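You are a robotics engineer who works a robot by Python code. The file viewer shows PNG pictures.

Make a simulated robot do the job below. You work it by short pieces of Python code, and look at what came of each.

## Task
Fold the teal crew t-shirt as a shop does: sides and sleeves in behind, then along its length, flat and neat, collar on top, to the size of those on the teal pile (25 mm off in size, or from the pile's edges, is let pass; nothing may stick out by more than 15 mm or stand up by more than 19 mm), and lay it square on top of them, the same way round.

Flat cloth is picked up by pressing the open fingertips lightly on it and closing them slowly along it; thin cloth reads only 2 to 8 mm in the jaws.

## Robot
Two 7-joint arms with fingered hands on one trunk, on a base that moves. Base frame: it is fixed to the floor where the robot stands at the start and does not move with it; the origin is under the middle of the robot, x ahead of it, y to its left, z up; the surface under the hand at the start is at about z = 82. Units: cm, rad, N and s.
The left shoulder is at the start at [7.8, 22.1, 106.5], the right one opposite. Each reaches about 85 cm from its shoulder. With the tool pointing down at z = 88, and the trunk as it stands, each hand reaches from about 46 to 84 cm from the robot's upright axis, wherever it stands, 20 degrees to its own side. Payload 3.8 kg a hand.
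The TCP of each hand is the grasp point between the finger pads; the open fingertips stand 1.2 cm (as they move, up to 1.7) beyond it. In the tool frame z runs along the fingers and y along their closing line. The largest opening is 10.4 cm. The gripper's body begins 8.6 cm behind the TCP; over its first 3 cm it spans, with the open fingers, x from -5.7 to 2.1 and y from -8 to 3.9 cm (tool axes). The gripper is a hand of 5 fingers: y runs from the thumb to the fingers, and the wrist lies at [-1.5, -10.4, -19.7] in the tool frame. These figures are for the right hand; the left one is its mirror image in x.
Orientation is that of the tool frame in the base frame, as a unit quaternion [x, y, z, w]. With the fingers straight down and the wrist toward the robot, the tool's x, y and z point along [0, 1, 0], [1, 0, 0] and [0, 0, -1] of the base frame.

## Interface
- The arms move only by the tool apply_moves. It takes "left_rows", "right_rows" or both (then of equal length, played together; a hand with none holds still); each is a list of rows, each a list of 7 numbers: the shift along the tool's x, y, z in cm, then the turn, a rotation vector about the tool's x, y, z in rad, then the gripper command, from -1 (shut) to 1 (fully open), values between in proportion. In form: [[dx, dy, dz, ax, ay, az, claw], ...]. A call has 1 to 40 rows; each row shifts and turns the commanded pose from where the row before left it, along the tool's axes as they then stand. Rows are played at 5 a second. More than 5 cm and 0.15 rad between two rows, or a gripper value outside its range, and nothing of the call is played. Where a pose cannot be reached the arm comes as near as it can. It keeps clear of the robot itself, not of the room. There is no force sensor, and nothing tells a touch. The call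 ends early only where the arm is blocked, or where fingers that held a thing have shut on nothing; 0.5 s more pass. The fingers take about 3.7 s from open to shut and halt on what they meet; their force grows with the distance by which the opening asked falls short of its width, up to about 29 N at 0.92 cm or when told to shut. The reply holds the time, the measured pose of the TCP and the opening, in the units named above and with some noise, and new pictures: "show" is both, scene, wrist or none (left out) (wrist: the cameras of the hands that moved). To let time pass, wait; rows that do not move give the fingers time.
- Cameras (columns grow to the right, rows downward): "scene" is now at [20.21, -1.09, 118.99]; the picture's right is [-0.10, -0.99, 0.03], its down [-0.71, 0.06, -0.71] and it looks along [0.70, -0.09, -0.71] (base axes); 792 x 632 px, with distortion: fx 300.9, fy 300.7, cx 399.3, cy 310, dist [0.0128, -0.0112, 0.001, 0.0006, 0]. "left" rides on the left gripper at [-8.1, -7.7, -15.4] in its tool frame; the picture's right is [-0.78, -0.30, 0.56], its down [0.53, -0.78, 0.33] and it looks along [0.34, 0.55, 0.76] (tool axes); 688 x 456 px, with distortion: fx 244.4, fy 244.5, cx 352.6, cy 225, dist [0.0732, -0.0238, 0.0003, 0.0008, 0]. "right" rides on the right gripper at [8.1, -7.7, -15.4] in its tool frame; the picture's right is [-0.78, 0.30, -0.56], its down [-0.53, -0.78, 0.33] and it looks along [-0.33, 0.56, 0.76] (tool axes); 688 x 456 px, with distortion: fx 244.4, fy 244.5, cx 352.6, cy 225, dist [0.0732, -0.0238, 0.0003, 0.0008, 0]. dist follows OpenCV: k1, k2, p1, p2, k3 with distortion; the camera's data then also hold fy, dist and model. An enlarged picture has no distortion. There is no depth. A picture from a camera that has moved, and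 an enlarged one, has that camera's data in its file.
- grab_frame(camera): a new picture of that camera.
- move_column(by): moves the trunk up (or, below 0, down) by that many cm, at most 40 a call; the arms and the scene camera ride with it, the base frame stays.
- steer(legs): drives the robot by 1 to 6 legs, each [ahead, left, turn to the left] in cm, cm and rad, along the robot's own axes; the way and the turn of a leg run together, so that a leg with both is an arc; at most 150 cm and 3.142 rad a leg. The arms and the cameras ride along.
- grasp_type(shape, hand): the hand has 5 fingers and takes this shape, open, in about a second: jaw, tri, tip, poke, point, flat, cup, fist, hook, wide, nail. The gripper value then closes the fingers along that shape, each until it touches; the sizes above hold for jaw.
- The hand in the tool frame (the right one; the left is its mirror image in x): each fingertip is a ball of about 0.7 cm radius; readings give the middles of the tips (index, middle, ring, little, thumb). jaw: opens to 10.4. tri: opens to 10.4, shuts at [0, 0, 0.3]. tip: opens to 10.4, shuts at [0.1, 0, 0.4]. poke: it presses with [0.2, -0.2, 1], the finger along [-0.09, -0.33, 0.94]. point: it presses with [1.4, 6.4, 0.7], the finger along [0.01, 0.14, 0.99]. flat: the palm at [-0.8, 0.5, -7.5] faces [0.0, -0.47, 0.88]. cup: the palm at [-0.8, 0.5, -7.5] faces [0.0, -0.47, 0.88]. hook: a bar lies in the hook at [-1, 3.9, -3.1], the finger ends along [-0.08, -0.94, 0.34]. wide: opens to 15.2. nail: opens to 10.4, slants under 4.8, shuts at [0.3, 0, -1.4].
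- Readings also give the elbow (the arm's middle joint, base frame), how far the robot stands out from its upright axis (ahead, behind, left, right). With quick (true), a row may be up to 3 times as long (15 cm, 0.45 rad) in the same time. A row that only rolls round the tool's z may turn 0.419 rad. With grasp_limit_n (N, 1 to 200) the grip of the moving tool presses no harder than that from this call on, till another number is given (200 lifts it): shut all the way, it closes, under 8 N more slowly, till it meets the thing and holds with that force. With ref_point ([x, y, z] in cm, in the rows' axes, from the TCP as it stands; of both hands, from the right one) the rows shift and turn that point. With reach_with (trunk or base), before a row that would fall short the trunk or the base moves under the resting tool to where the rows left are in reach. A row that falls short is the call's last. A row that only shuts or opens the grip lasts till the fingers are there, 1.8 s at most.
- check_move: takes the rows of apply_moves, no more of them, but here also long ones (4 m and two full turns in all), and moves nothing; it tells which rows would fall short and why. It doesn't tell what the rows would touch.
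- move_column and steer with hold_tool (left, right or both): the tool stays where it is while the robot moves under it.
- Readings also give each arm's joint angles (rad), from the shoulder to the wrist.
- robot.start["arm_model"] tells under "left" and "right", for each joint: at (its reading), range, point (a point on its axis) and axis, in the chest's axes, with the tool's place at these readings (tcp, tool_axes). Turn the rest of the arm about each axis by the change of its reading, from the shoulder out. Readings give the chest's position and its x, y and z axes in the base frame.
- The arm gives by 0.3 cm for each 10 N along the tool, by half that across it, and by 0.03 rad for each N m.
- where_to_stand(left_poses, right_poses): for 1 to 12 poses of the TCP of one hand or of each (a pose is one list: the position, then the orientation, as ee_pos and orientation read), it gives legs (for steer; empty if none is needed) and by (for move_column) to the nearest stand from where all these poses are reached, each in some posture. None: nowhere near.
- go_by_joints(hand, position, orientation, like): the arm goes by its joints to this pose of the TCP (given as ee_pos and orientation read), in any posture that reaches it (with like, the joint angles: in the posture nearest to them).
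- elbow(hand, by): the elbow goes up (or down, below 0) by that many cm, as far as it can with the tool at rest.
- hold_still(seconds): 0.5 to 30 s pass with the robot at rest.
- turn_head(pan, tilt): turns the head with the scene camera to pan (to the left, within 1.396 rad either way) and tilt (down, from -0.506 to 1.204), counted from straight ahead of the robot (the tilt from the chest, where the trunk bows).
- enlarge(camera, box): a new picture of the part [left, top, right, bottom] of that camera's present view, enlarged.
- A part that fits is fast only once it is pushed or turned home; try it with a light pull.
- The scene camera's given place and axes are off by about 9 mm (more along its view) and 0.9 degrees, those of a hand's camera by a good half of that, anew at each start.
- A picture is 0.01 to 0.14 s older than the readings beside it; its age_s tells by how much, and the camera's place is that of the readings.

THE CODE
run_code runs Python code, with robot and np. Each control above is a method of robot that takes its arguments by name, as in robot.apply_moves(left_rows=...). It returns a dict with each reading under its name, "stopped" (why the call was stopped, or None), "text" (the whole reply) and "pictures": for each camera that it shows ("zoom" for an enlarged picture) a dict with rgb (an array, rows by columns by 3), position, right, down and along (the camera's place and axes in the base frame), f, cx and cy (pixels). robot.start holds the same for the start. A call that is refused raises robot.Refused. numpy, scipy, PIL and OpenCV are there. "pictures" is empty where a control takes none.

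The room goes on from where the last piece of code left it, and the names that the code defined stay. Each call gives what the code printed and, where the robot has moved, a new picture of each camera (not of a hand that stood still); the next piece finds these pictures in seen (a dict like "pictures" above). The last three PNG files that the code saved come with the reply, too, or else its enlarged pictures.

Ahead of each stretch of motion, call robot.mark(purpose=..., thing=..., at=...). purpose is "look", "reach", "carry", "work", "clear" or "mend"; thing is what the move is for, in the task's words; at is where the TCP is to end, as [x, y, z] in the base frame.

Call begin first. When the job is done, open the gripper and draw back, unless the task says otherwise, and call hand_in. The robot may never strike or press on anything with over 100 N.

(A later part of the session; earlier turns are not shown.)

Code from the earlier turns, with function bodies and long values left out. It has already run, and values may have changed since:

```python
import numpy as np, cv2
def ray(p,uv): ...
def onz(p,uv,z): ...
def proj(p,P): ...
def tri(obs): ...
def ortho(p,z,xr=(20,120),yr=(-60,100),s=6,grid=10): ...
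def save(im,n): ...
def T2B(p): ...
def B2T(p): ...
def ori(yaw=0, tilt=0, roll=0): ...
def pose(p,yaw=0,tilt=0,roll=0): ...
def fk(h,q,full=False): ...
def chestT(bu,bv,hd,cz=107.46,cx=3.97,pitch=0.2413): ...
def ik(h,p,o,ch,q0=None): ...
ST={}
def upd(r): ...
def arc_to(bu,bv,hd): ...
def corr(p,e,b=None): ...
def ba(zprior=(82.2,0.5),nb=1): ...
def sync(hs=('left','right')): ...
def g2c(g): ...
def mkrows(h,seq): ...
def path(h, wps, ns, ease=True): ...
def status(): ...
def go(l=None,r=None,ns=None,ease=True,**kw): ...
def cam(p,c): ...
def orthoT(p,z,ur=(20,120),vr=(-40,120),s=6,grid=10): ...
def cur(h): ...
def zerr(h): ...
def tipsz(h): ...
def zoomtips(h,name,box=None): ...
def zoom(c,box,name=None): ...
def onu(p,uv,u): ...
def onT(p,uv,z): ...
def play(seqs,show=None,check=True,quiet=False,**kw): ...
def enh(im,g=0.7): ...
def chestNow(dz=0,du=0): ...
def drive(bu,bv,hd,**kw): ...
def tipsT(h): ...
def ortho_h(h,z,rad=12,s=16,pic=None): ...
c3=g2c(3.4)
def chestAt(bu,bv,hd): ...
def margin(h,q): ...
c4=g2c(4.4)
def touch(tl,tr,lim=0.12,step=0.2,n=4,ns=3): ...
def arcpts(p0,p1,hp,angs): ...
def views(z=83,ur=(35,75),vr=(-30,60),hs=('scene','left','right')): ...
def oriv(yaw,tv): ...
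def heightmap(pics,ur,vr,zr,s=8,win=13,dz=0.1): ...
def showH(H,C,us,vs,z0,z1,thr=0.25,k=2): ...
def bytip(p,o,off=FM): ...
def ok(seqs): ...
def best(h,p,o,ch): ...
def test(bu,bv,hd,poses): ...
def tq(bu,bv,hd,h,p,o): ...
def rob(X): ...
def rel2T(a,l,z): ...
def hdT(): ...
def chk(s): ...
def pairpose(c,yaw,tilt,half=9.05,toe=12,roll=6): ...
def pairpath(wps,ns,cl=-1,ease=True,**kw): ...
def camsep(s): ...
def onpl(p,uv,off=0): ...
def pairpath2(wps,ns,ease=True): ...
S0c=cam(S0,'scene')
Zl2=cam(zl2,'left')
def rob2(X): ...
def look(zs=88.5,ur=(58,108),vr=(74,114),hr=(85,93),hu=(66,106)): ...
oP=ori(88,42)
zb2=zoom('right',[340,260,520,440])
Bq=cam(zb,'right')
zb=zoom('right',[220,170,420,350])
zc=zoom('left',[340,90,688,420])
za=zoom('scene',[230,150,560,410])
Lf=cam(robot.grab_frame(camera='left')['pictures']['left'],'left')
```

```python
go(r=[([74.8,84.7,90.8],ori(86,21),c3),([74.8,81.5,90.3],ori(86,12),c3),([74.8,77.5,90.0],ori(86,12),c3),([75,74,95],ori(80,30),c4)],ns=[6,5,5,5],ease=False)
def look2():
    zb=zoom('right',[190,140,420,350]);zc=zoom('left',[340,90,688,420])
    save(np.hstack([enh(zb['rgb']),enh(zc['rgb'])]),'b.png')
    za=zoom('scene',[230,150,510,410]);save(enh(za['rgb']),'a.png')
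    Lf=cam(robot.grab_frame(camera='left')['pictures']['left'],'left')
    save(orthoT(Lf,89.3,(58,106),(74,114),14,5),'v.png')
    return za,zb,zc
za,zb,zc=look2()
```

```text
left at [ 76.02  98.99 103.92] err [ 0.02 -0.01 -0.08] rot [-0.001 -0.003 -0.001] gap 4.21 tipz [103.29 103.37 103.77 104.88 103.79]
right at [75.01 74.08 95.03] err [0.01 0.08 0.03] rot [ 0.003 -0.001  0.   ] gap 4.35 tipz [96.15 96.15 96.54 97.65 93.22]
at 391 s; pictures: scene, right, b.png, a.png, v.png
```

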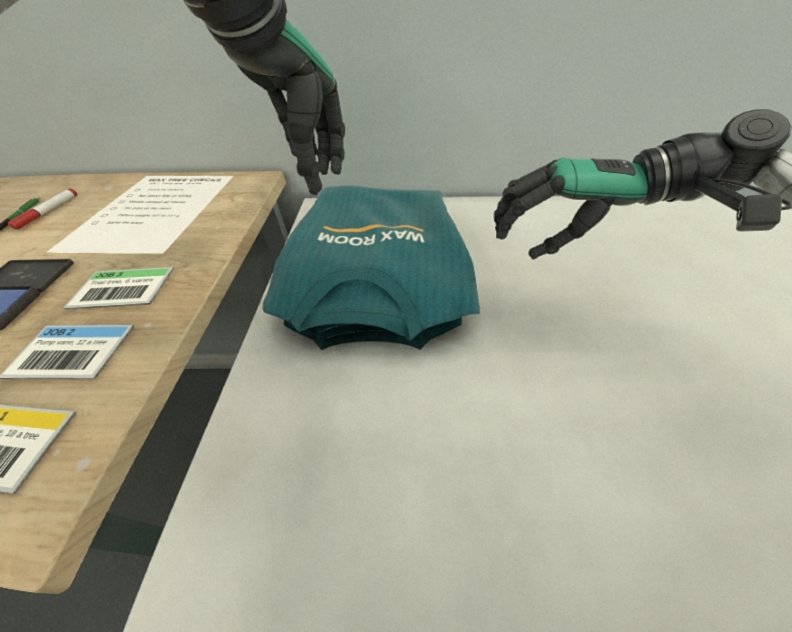

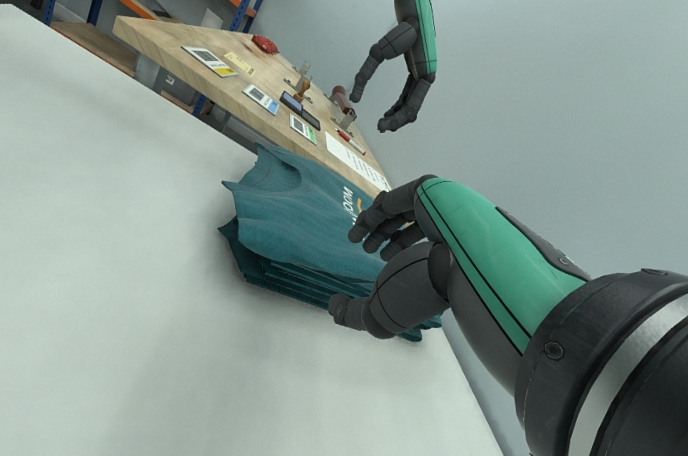

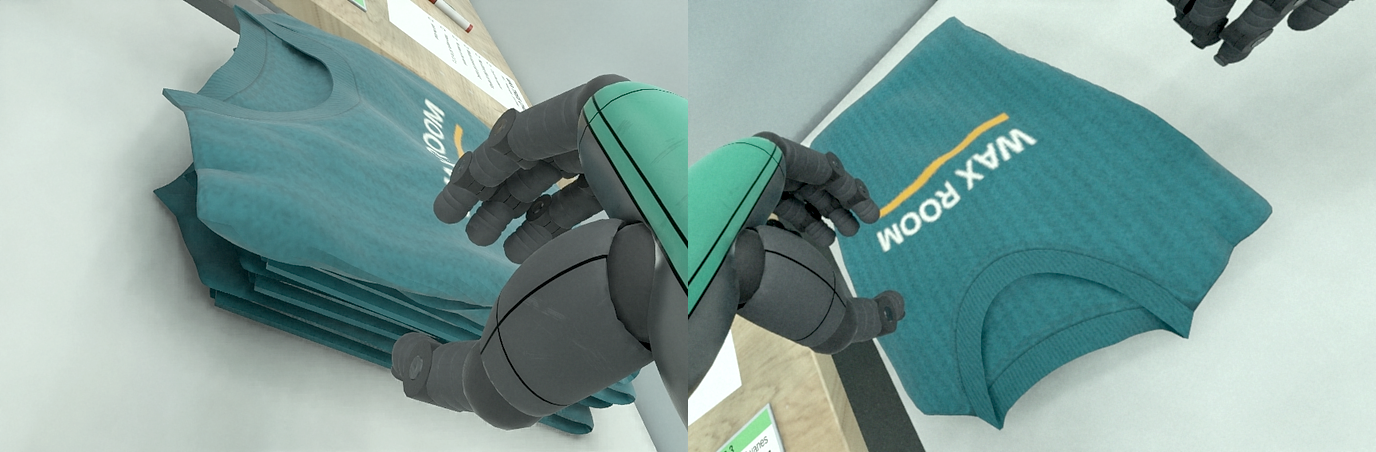

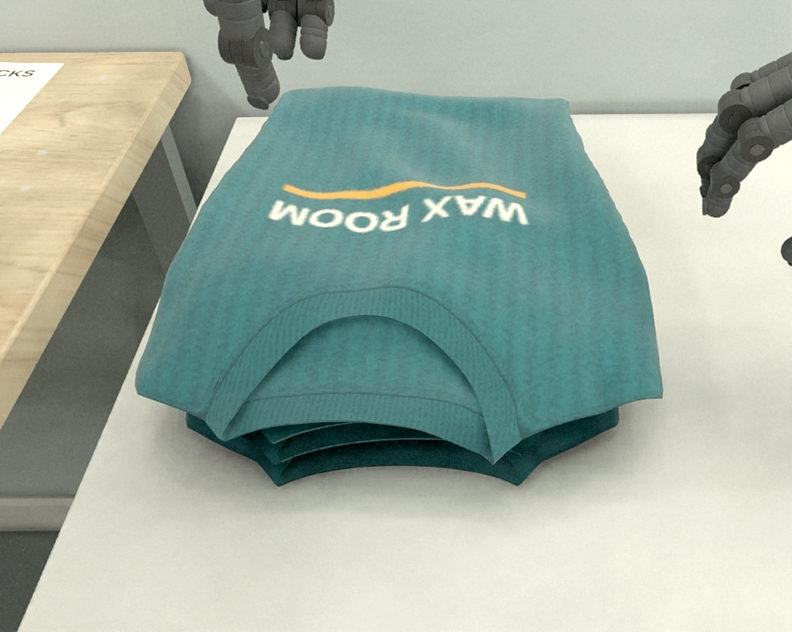

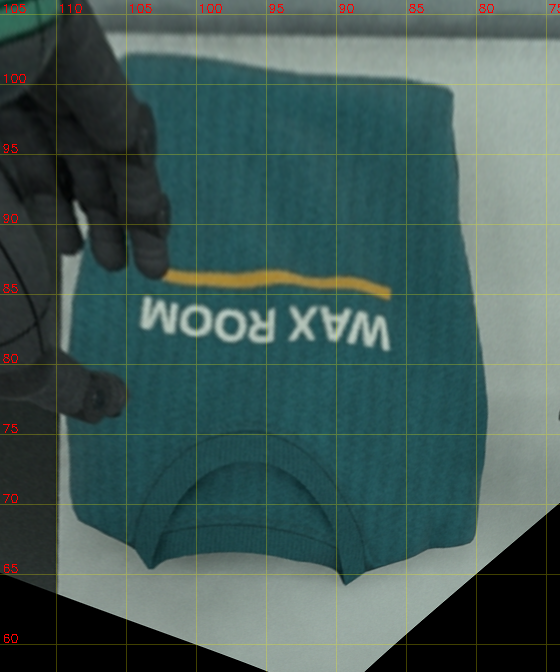

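```python
zw=zoom('right',[230,40,400,170]);save(enh(zw['rgb']),'b.png')
X,e=tri([(Zl2,(42,279)),(S0c,(236,82))]);print('stamp top',B2T(X).round(1),e)
X,e=tri([(Zl2,(35,226)),(S0c,(267,68))]);print('clamp top',B2T(X).round(1),e)
for nm,p in (('pad',(112,262)),('pad lid',(125,225)),('marker',(115,190))): print(nm,onT(Zl2,p,88).round(1))
for y,t in ((-85,33),(-75,33),(-85,40)):
    o=ori(y,t)
    for v in (109,113):
        ch=chestAt(20.49,90.43,0);q,e=best('left',[75,v,90.3],o,ch)
        print(y,t,v,round(float(e),2),margin('left',q).min().round(2),'wrist',(np.array([75,v,90.3])+B2T(o.apply([1.5,-10.4,-19.7]))).round(1),'cam',(np.array([75,v,90.3])+B2T(o.apply([-8.1,-7.7,-15.4]))).round(1))
print(B2T(ST['left_elbow']))
```

```text
stamp top [ 72.2 161.4  94.3] [np.float64(0.08), np.float64(0.08)]
clamp top [ 95.5 179.6  95.9] [np.float64(0.32), np.float64(0.32)]
pad [[ 71.1 147.9  88. ]]
pad lid [[ 79.  145.7  88. ]]
marker [[ 98.4 161.6  88. ]]
-85 33 109 0.0 0.57 wrist [ 74.8 128.5 101.2] cam [ 65.6 123.1  99. ]
-85 33 113 0.0 0.52 wrist [ 74.8 132.5 101.2] cam [ 65.6 127.1  99. ]
-75 33 109 0.0 0.55 wrist [ 71.4 128.2 101.2] cam [ 63.3 121.2  99. ]
-75 33 113 0.0 0.44 wrist [ 71.4 132.2 101.2] cam [ 63.3 125.2  99. ]
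-85 40 109 0.0 0.58 wrist [ 74.7 129.7  98.7] cam [ 65.6 124.   97.1]
-85 40 113 0.0 0.53 wrist [ 74.7 133.7  98.7] cam [ 65.6 128.   97.1]
[ 51.59042312 128.9060551  113.2       ]
at 391 s; pictures: b.png
```

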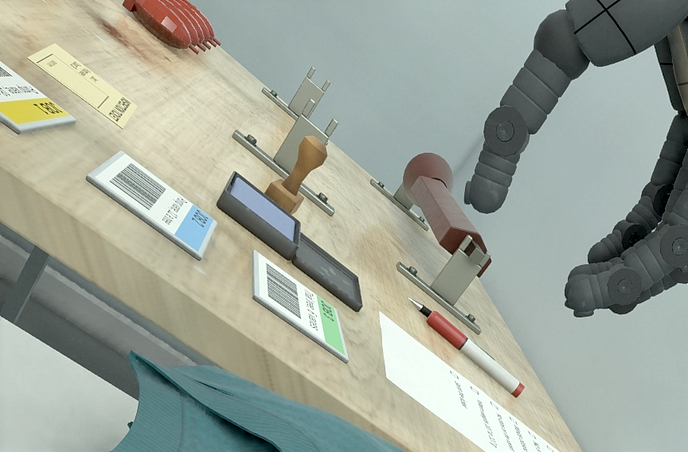

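```python
robot.mark(purpose="work", thing="side folds of the teal t-shirt", at=list(map(float,T2B([75,108,90.2]))))
oLp=ori(-88,36);oP=ori(88,40)
L=[([75.5,106,99],ori(-55,18),c4),([75,110.3,93.2],ori(-84,34),c4),([75,109.4,90.3],oLp,g2c(4.0))]
R=[([75.5,75.5,93.5],ori(83,35),c4),([76,77.5,91.3],ori(86,39),g2c(4.2)),([76,79.6,89.75],oP,g2c(4.0))]
s={'left':path('left',L,[8,6,4]),'right':path('right',R,[8,6,4])}
print(chk(s));play(s)
print(tipsT('left').round(2),tipsT('right').round(2),B2T(ST['left_elbow']).round(1))
def sides():
    zb=zoom('right',[220,170,420,350]);zc=zoom('left',[280,170,480,350])
    save(np.hstack([enh(zc['rgb']),enh(zb['rgb'])]),'b.png')
    za=zoom('scene',[200,150,540,400]);save(enh(za['rgb']),'a.png');return za,zb,zc
za,zb,zc=sides()
```

```text
every row is in reach
left at [ 75.05 109.41  90.23] err [ 0.05  0.01 -0.07] rot [-0.002  0.     0.001] gap 4.0 tipz [91.46 91.44 91.87 92.97 88.32]
right at [76.02 79.71 89.76] err [0.02 0.11 0.01] rot [-0.002 -0.005  0.002] gap 4.09 tipz [91.12 91.15 91.5  92.65 87.68]
[[ 74.48 106.96  91.46]
 [ 76.24 107.05  91.44]
 [ 77.98 107.24  91.87]
 [ 79.4  107.78  92.97]
 [ 74.93 111.48  88.32]] [[75.48 82.11 91.12]
 [77.25 82.03 91.15]
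 [78.89 81.81 91.5 ]
 [80.38 81.17 92.65]
 [75.9  77.82 87.68]] [ 43.6 136.3  99.7]
at 395 s; pictures: scene, right, left, b.png, a.png
```

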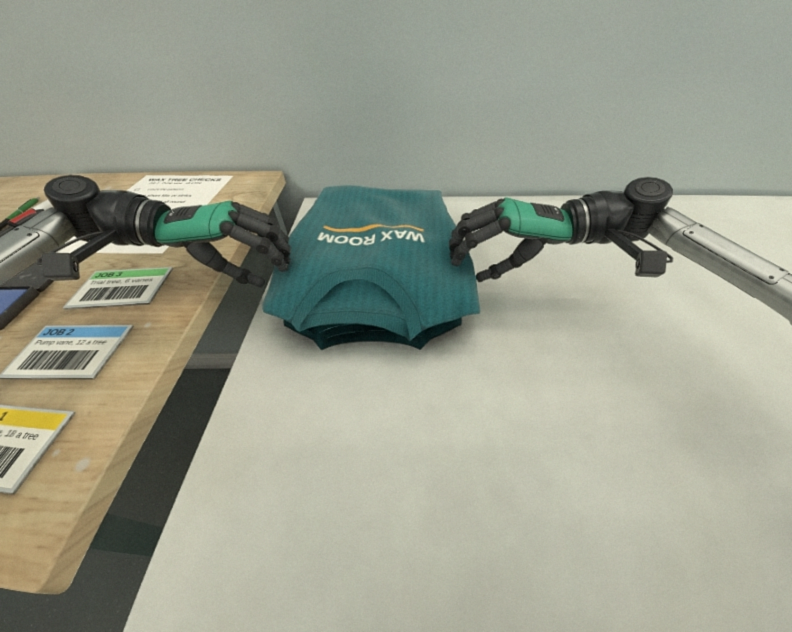

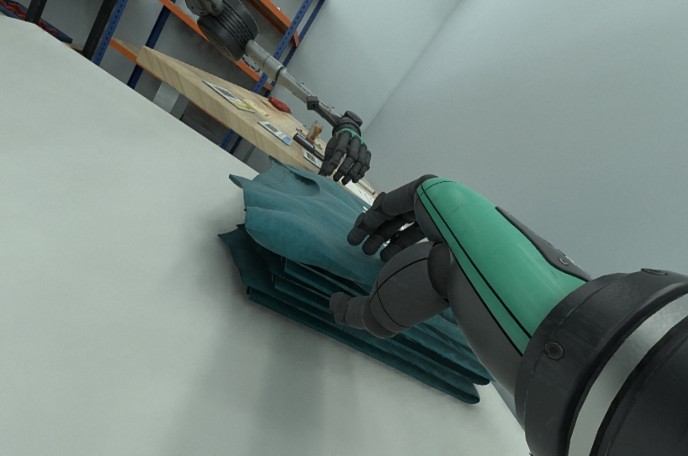

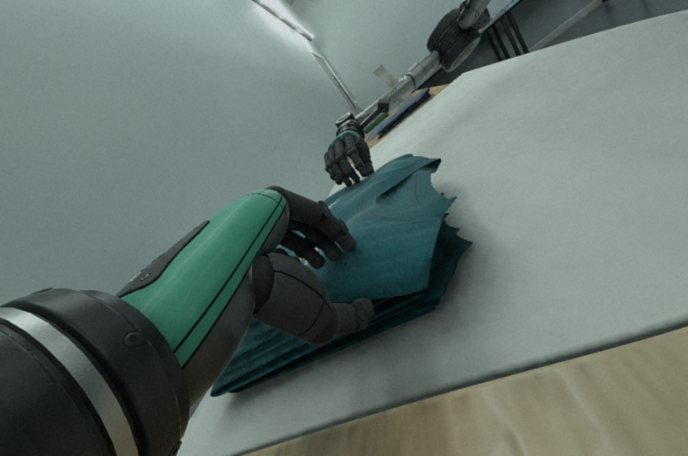

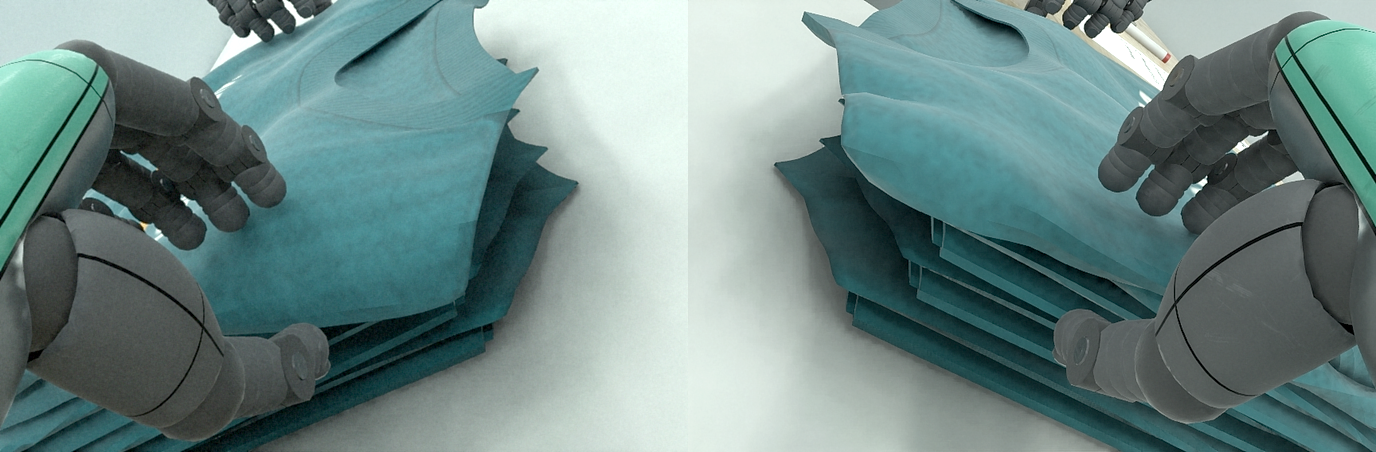

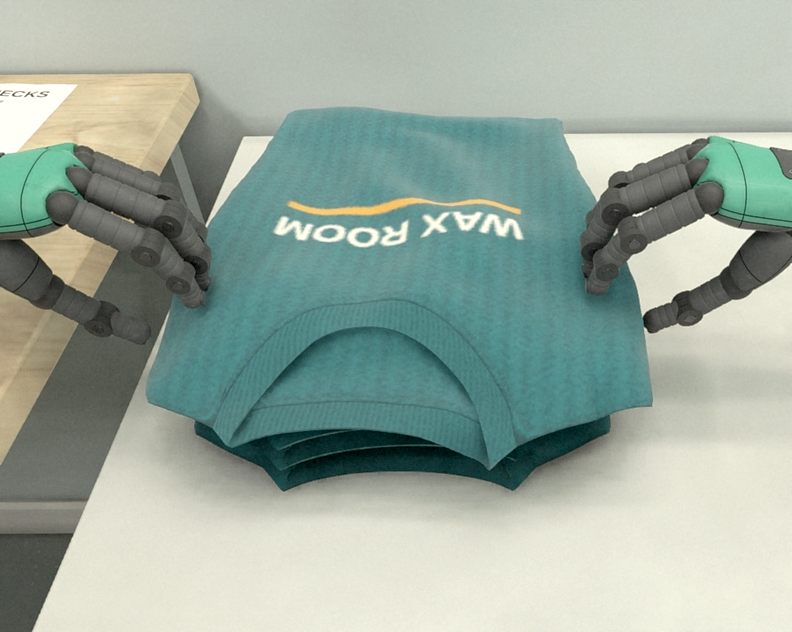

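```python
oLp=ori(-88,39);oP=ori(88,42)
L=[([75,109.2,89.6],oLp,g2c(3.8)),([75,108.4,89.5],oLp,g2c(2.6)),([75,107.7,89.95],oLp,-1),([75,107.7,90.05],oLp,-1)]
R=[([76,79.9,89.7],oP,g2c(3.8)),([76,80.7,89.75],oP,g2c(2.6)),([76,81.2,90.05],oP,-1),([76,81.2,90.1],oP,-1)]
go(l=L,r=R,ns=[2,3,6,2],ease=False)
print(tipsT('left').round(2),tipsT('right').round(2))
za,zb,zc=sides()
```

```text
left at [ 74.99 107.71  89.96] err [-0.01  0.01 -0.09] rot [-0.004  0.003 -0.001] gap 0.87 tipz [90.41 90.5  90.44 91.34 90.  ]
right at [76.02 81.21 90.14] err [0.02 0.01 0.04] rot [-0.002 -0.002  0.002] gap 0.78 tipz [90.8  90.67 90.53 91.62 89.99]
[[ 74.01 106.45  90.41]
 [ 76.14 106.7   90.5 ]
 [ 77.78 107.32  90.44]
 [ 79.25 107.97  91.34]
 [ 74.65 107.86  90.  ]] [[76.1  82.51 90.8 ]
 [77.21 82.16 90.67]
 [78.67 81.79 90.53]
 [80.28 80.91 91.62]
 [75.99 80.99 89.99]]
at 398 s; pictures: scene, right, left, b.png, a.png
```

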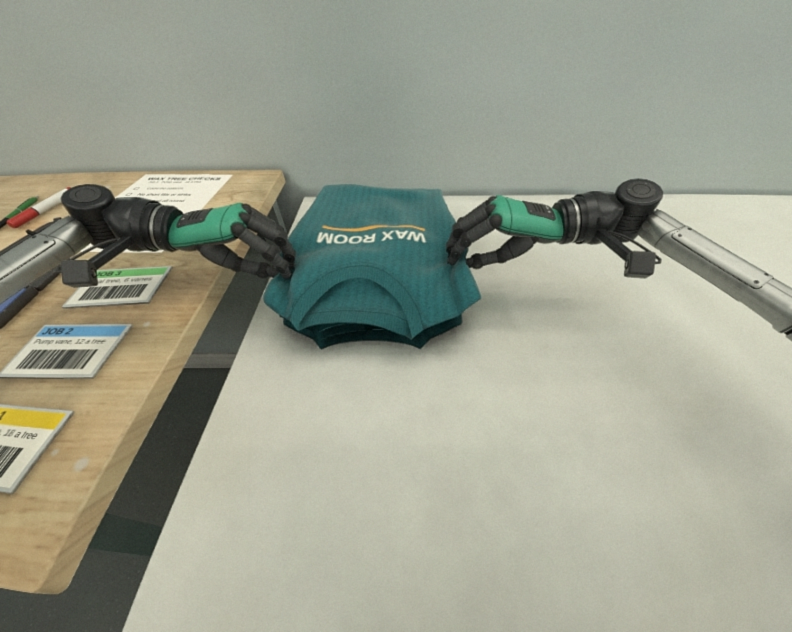

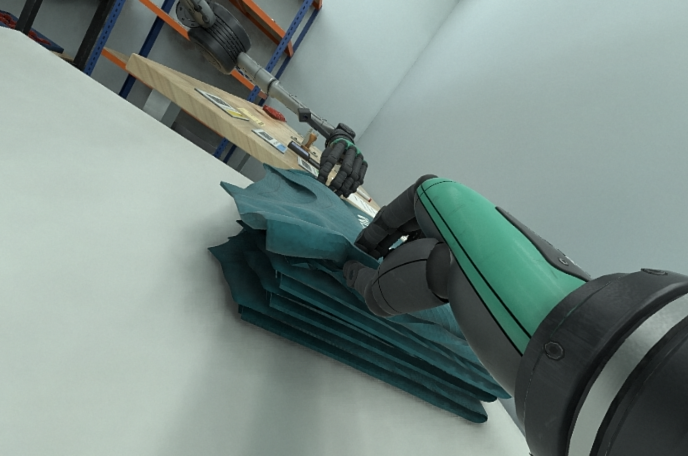

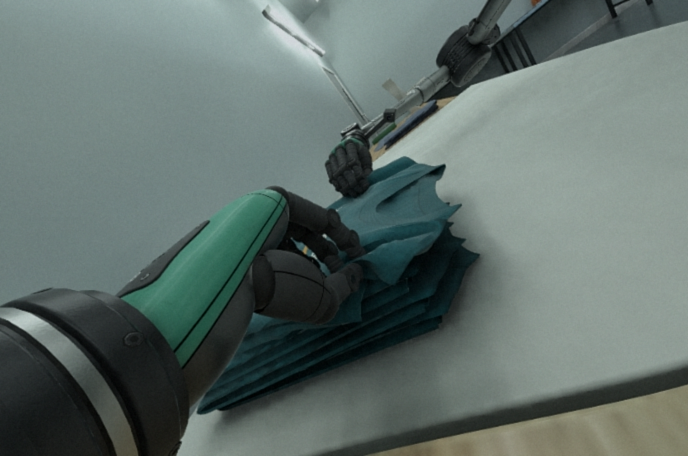

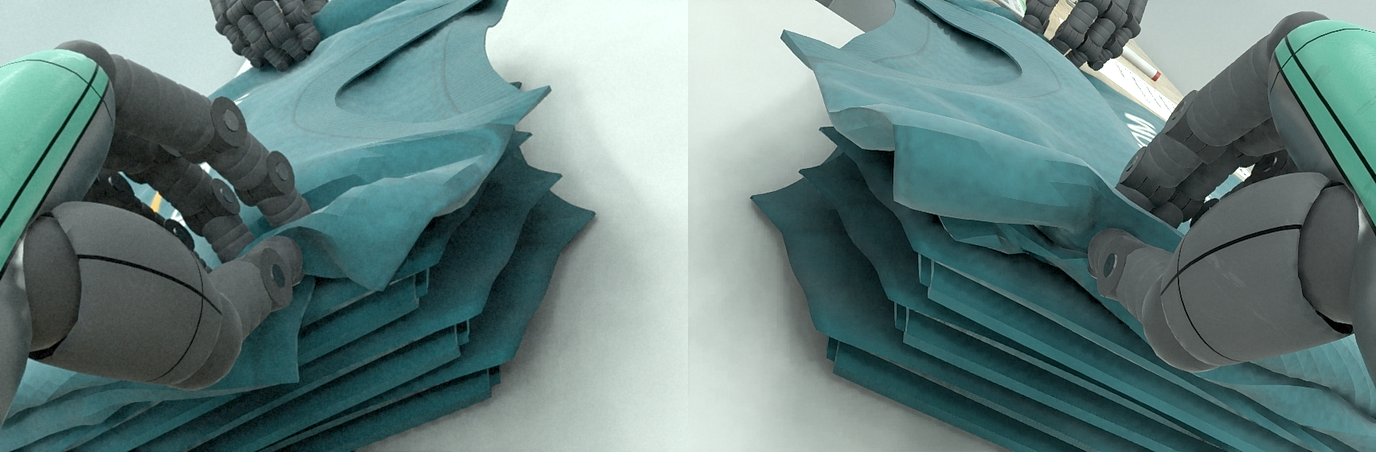

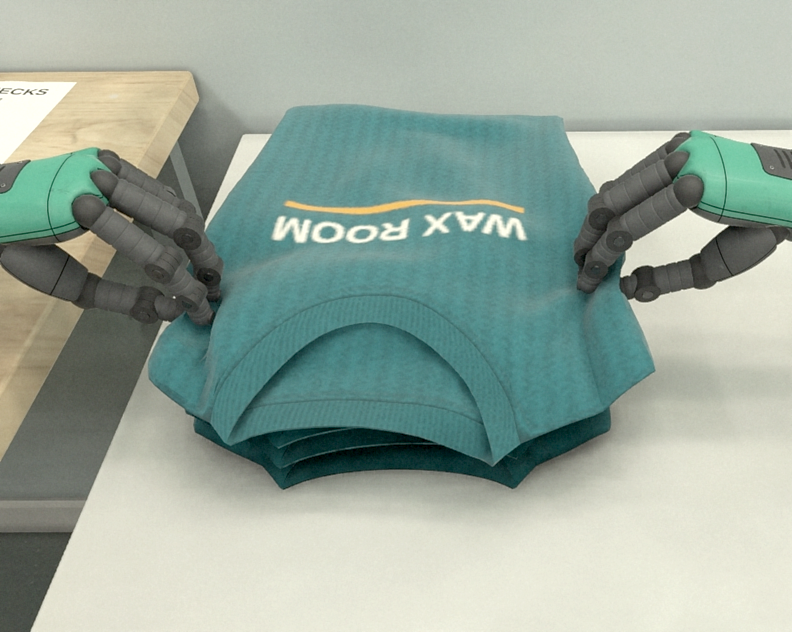

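```python
Cq=cam(zc,'left');Bq=cam(zb,'right');print(B2T(Cq['position']).round(1),B2T(Bq['position']).round(1))
for z in (86.5,87,87.5,88): print(z,'hemL corner',onT(Cq,(298,382),z).round(1),'hem edge',onT(Cq,(312,285),z).round(1),onT(Cq,(100,400),z).round(1),'pile top shoulder',onT(Cq,(425,268),z).round(1))
for z in (86.5,87,87.5,88): print(z,'hemR corner',onT(Bq,(968-688,240),z).round(1),'pile top shoulder',onT(Bq,(920-688,252),z).round(1))
zz_=zoom('left',[190,240,400,420]);save((255*np.clip(zz_['rgb']/255.*2.0,0,1)**0.8).astype(np.uint8),'c.png')
```

```text
[ 65.9 123.5  96.9] [67.2 65.  96.2]
86.5 hemL corner [[ 76.1 109.2  86.5]] hem edge [[ 76.2 104.3  86.5]] [[ 88.2 104.2  86.5]] pile top shoulder [[ 71.4 106.8  86.5]]
87 hemL corner [[ 75.6 109.9  87. ]] hem edge [[ 75.7 105.2  87. ]] [[ 87.1 105.1  87. ]] pile top shoulder [[ 71.1 107.6  87. ]]
87.5 hemL corner [[ 75.1 110.6  87.5]] hem edge [[ 75.2 106.1  87.5]] [[ 86.1 106.   87.5]] pile top shoulder [[ 70.9 108.4  87.5]]
88 hemL corner [[ 74.6 111.3  88. ]] hem edge [[ 74.7 107.1  88. ]] [[ 85. 107.  88.]] pile top shoulder [[ 70.6 109.2  88. ]]
86.5 hemR corner [[72.9 83.7 86.5]] pile top shoulder [[71.3 81.6 86.5]]
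87 hemR corner [[72.6 82.8 87. ]] pile top shoulder [[71.1 80.8 87. ]]
87.5 hemR corner [[72.3 81.8 87.5]] pile top shoulder [[70.9 79.9 87.5]]
88 hemR corner [[72.  80.8 88. ]] pile top shoulder [[70.7 79.  88. ]]
at 398 s; pictures: c.png
```

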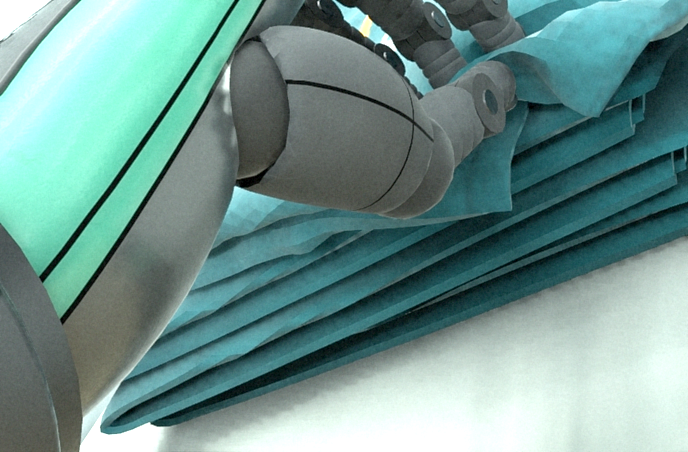

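```python
go(l=[([75.6,112.4,90.3],ori(-92,36),-1)],r=[([75.5,85.6,90.3],ori(84,45),-1)],ns=[10])
print(B2T(ST['left_elbow']).round(1))
za,zb,zc=sides()
```

```text
left at [ 75.62 112.33  90.24] err [ 0.02 -0.07 -0.06] rot [-0.002 -0.     0.002] gap 0.39 tipz [90.57 90.46 90.36 91.51 90.36]
right at [75.51 85.66 90.34] err [0.01 0.06 0.04] rot [-0.003  0.003  0.007] gap 0.46 tipz [90.95 90.79 90.73 91.69 90.12]
[ 44.9 135.3  99.4]
at 400 s; pictures: scene, right, left, b.png, a.png
```

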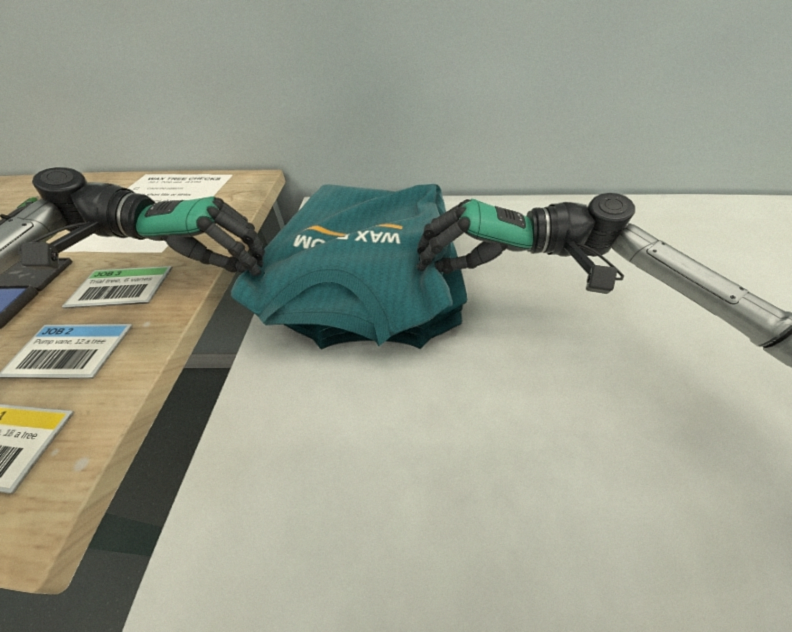

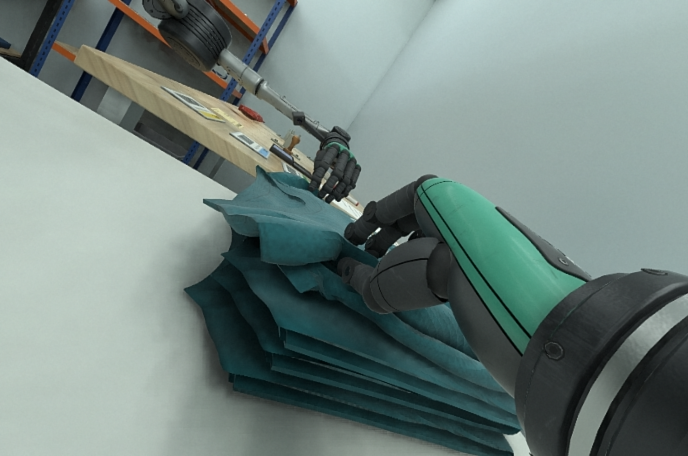

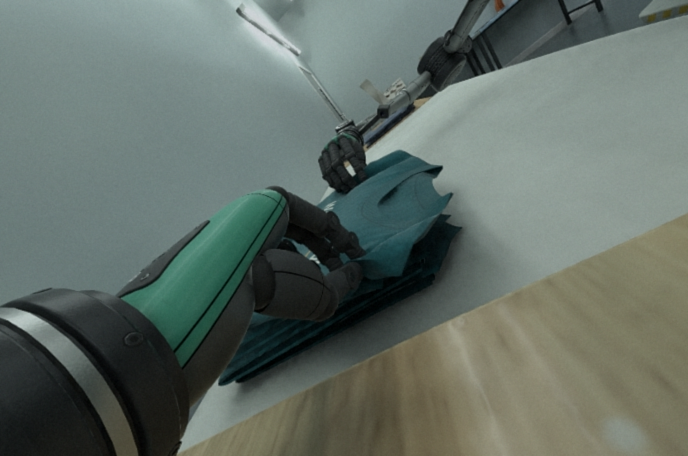

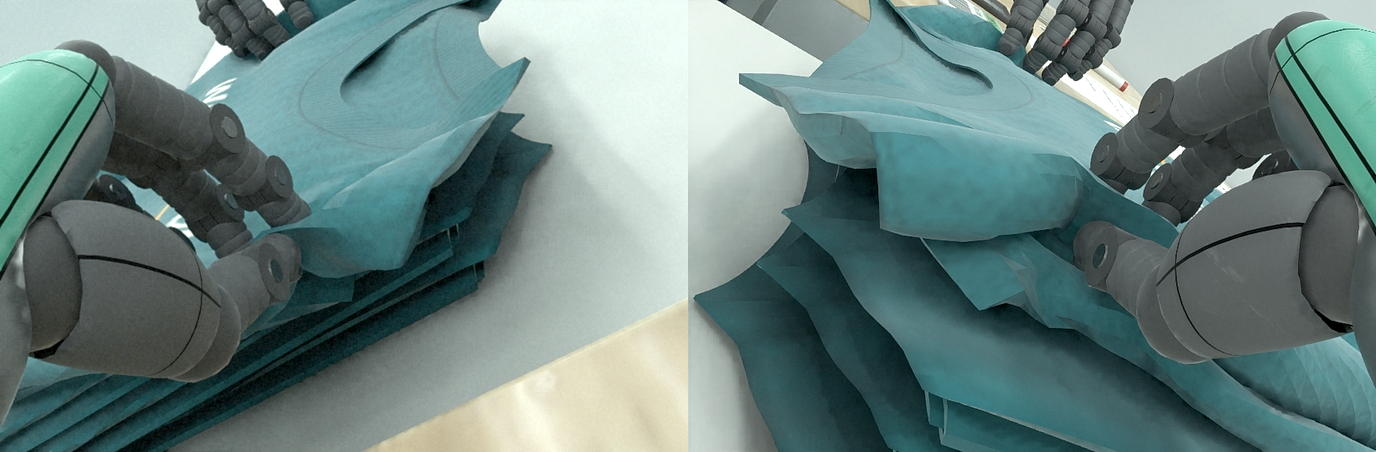

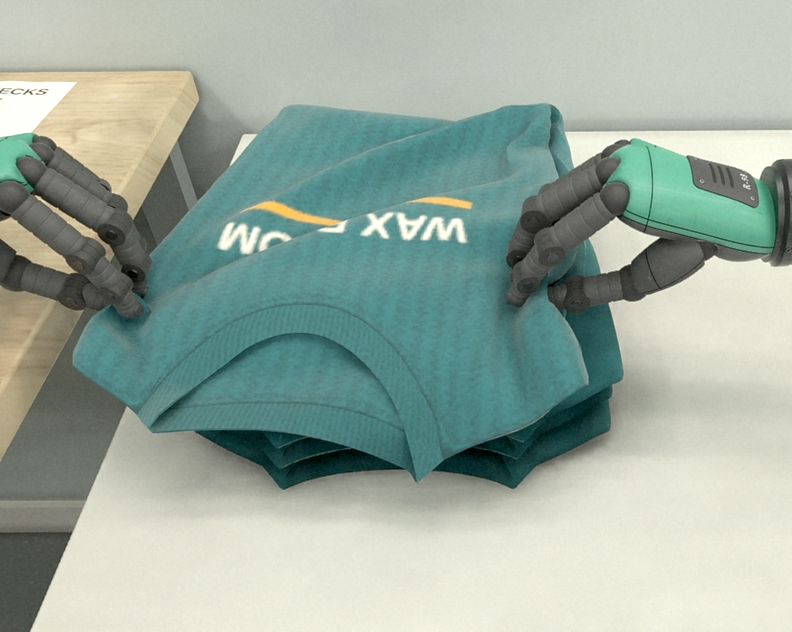

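```python
Cq=cam(zc,'left');Bq=cam(zb,'right');print(B2T(Cq['position']).round(1),B2T(Bq['position']).round(1))
for z in (86.5,87,87.5,88): print(z,'hemL corner',onT(Cq,(352,300),z).round(1),'pile',onT(Cq,(450,229),z).round(1),'hemR corner',onT(Bq,(978-688,309),z).round(1),'hemR side',onT(Bq,(1200-688,385),z).round(1),'pile',onT(Bq,(926-688,393),z).round(1))
```

```text
[ 67.5 128.4  98. ] [65.6 69.7 95.6]
86.5 hemL corner [[ 74.9 111.1  86.5]] pile [[ 70.9 110.4  86.5]] hemR corner [[72.9 85.4 86.5]] hemR side [[83.2 87.1 86.5]] pile [[71.2 81.3 86.5]]
87 hemL corner [[ 74.6 111.8  87. ]] pile [[ 70.8 111.1  87. ]] hemR corner [[72.5 84.6 87. ]] hemR side [[82.3 86.1 87. ]] pile [[70.9 80.6 87. ]]
87.5 hemL corner [[ 74.3 112.6  87.5]] pile [[ 70.6 111.9  87.5]] hemR corner [[72.1 83.7 87.5]] hemR side [[81.3 85.2 87.5]] pile [[70.6 80.  87.5]]
88 hemL corner [[ 74.  113.3  88. ]] pile [[ 70.5 112.7  88. ]] hemR corner [[71.7 82.8 88. ]] hemR side [[80.4 84.2 88. ]] pile [[70.3 79.4 88. ]]
at 400 s; pictures: none, as the robot has not moved
```

```python
g5=g2c(5.0)
go(r=[([75.6,85.6,90.75],ori(85,28),g2c(2.8)),([75.8,86.2,90.2],ori(86,12),g5)],ns=[5,5],ease=False,quiet=True)
go(l=[([75.0,106.9,90.1],ori(-88,40),-1)],r=[([76.4,80.6,89.9],ori(90,8),g5)],ns=[12])
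print(tipsT('right').round(2))
za,zb,zc=sides()
```

```text
left at [ 75.   106.91  90.06] err [ 0.    0.01 -0.04] rot [-0.001  0.001  0.001] gap 0.12 tipz [90.44 90.28 90.09 91.2  90.12]
right at [76.48 80.66 89.95] err [0.08 0.06 0.05] rot [-0.002 -0.004  0.005] gap 4.95 tipz [90.02 89.96 90.35 91.61 89.19]
[[75.92 83.9  90.02]
 [77.59 83.94 89.96]
 [79.26 83.76 90.35]
 [80.76 83.91 91.61]
 [76.44 77.32 89.19]]
at 406 s; pictures: scene, right, left, b.png, a.png
```

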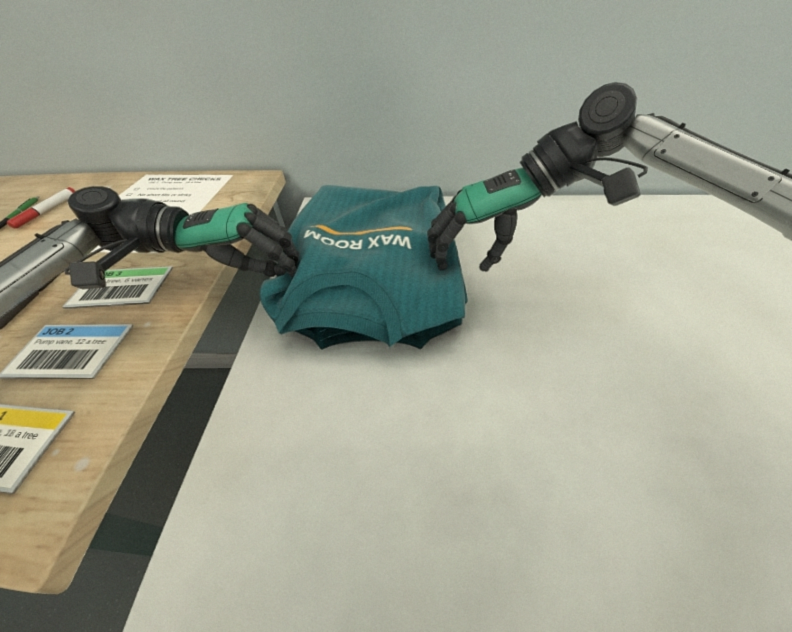

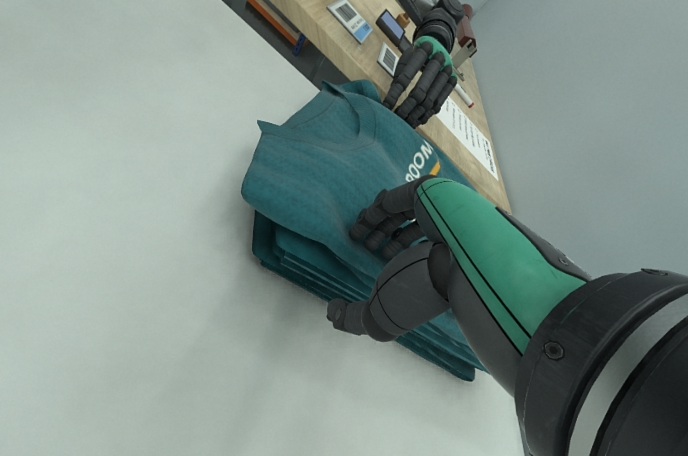

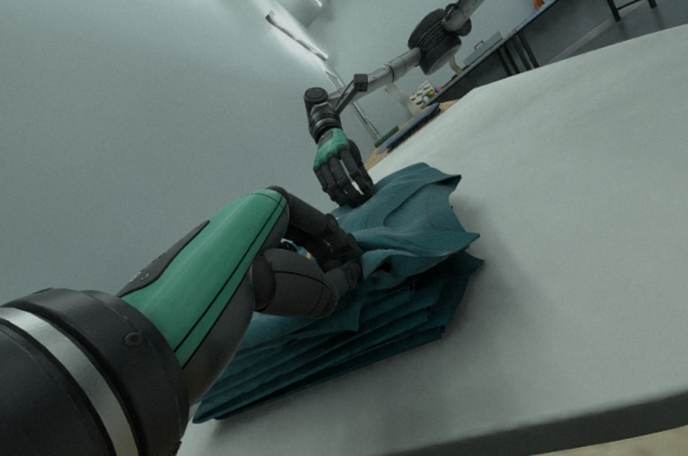

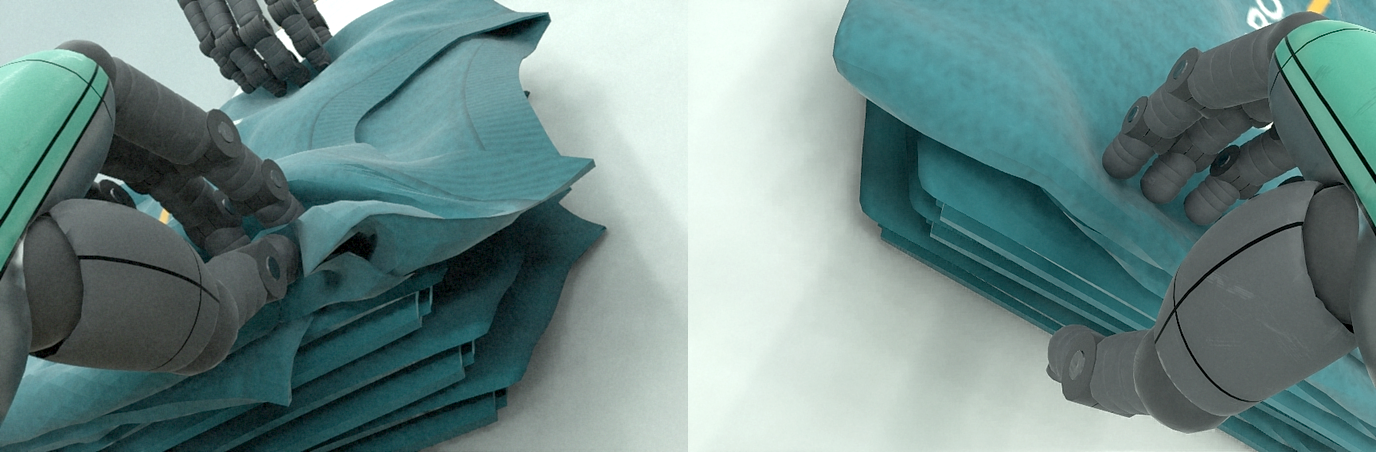

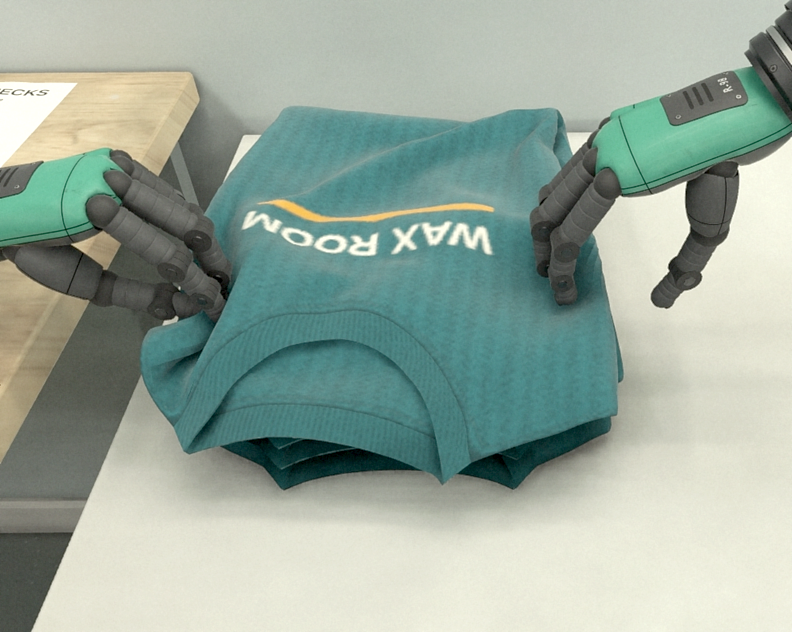

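```python
oD=ori(90,2)
go(r=[([75.5,82,92.2],ori(90,5),g5),([74.5,84.2,92.0],oD,g5),([74.3,84.6,89.75],oD,g5)],ns=[3,2,3],quiet=True)
print(tipsT('right').round(2));status()
go(r=[([74.6,81.3,89.4],oD,g5)],ns=[7])
print(tipsT('right').round(2))
za,zb,zc=sides()
```

```text
[[73.75 87.93 89.63]
 [75.42 87.96 89.56]
 [77.09 87.81 89.96]
 [78.6  88.08 91.2 ]
 [74.26 81.3  89.44]]
left at [ 74.99 106.87  90.06] err [-0.01 -0.03 -0.04] rot [-0.001  0.001  0.001] gap 0.12 tipz [90.44 90.28 90.09 91.2  90.12]
right at [74.31 84.7  89.87] err [0.01 0.1  0.12] rot [ 0.004 -0.002  0.002] gap 4.92 tipz [89.63 89.56 89.96 91.2  89.44]
left at [ 74.97 106.9   90.07] err [-0.03  0.   -0.03] rot [-0.001  0.001  0.001] gap 0.12 tipz [90.45 90.29 90.1  91.21 90.13]
right at [74.6  81.54 89.62] err [-0.    0.24  0.22] rot [ 0.009 -0.004  0.004] gap 5.08 tipz [89.39 89.36 89.8  91.04 89.17]
[[74.   84.86 89.39]
 [75.7  84.82 89.36]
 [77.39 84.82 89.8 ]
 [78.87 85.02 91.04]
 [74.55 78.15 89.17]]
at 410 s; pictures: scene, right, b.png, a.png
```

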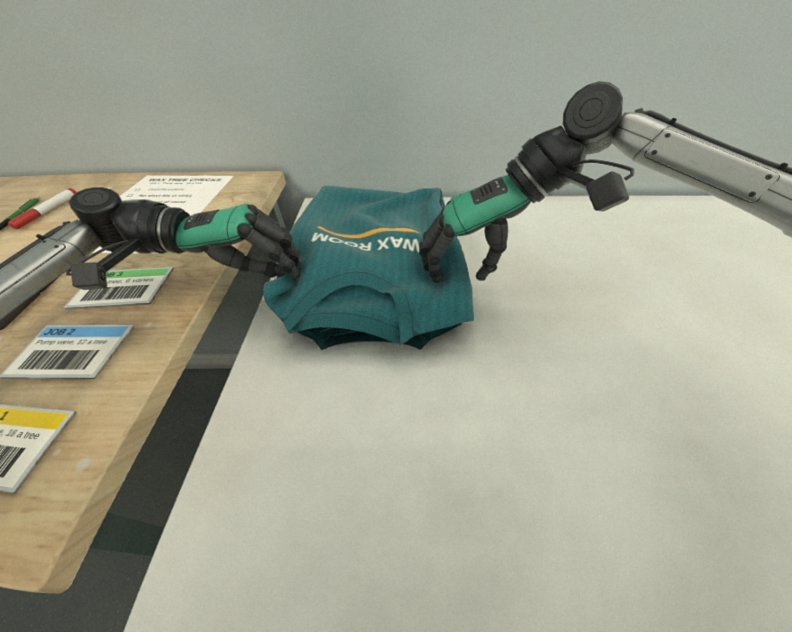

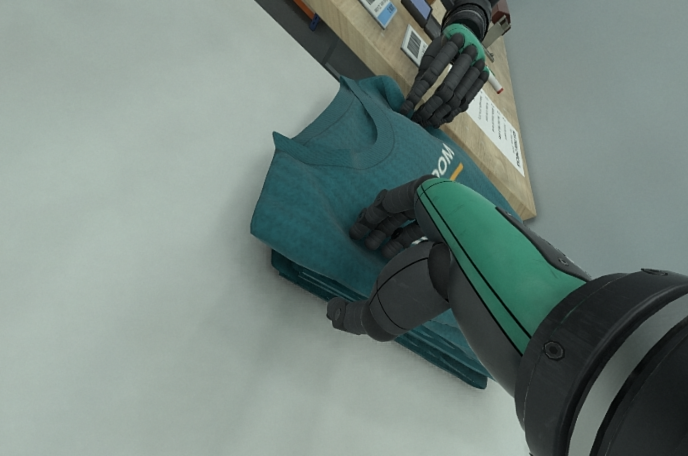

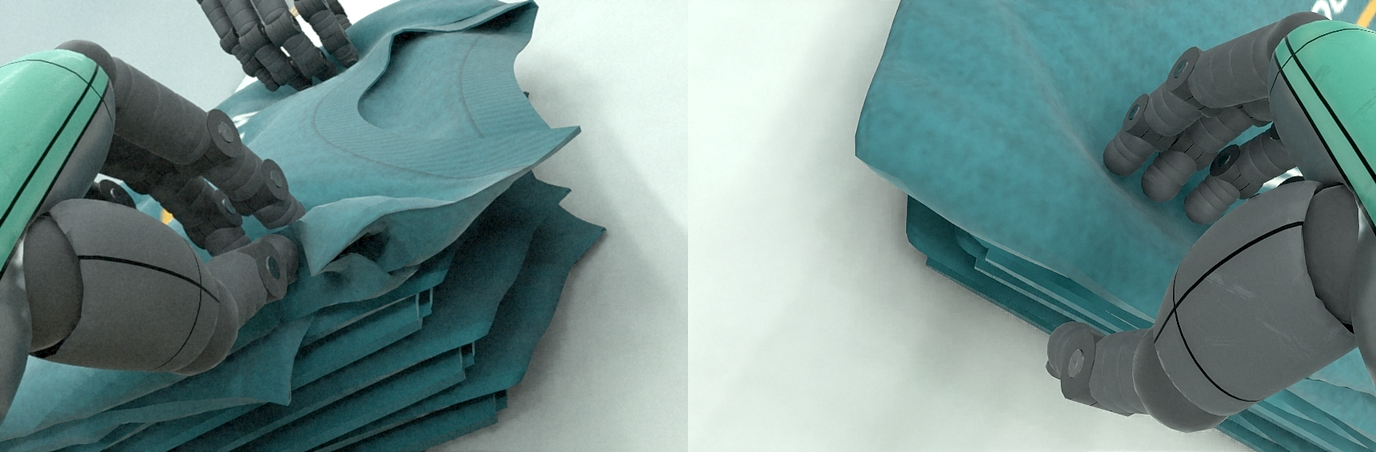

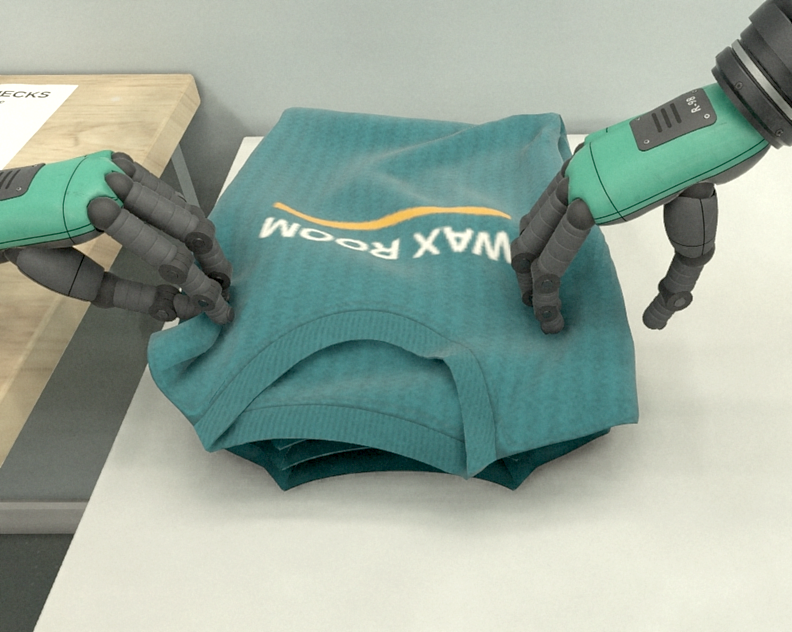

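```python
go(l=[([75,107.5,90.9],ori(-88,22),c3),([75,111.5,90.7],ori(-88,14),c3),([75.5,113,94],ori(-80,14),c3)],ns=[6,5,3],ease=False,quiet=True)
L=[([76,110,100],ori(-50,5),c4),([76,103,103],ori(-20,-4),c4)]
R=[([74.8,80.5,95],ori(80,4),g5),([76,82,103],ori(22,-4),c4)]
s={'left':path('left',L,[5,8]),'right':path('right',R,[5,8])}
print(camsep(s).min(),chk(s));play(s)
def look3(zs=89.3):
    P={h:cam(robot.grab_frame(camera=h)['pictures'][h],h) for h in ('left','right')}
    save(np.hstack([orthoT(P[h],zs,(59,107),(74,114),14,5) for h in ('left','right')]),'v.png')
    zl=zoom('left',[300,60,688,456]);zr=zoom('right',[0,60,400,456])
    H,C,us,vs=heightmap([cam(zl,'left'),cam(zr,'right')],(62,104),(77,112),(86,94),s=8,win=18)
    save(showH(H,C,us,vs,87.5,93,k=3),'h.png')
    za=zoom('scene',[230,150,510,410]);save(enh(za['rgb']),'a.png')
    print([B2T(P[h]['position']).round(1) for h in P])
    return P,(H,C,us,vs),za,zl,zr
P,HM,za,zl,zr=look3()
```

```text
10.6 every row is in reach
left at [ 76.04 102.99 102.97] err [ 0.04 -0.01 -0.03] rot [ 0.002  0.004 -0.   ] gap 4.3 tipz [102.38 102.35 102.72 103.89 102.91]
right at [ 76.06  82.06 103.1 ] err [0.06 0.06 0.1 ] rot [ 0.001 -0.    -0.   ] gap 4.46 tipz [102.48 102.51 102.81 104.12 103.04]
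[array([ 66.6,  97.3, 119. ]), array([ 66.4,  87.1, 119.2])]
at 416 s; pictures: scene, right, left, v.png, h.png, a.png
```

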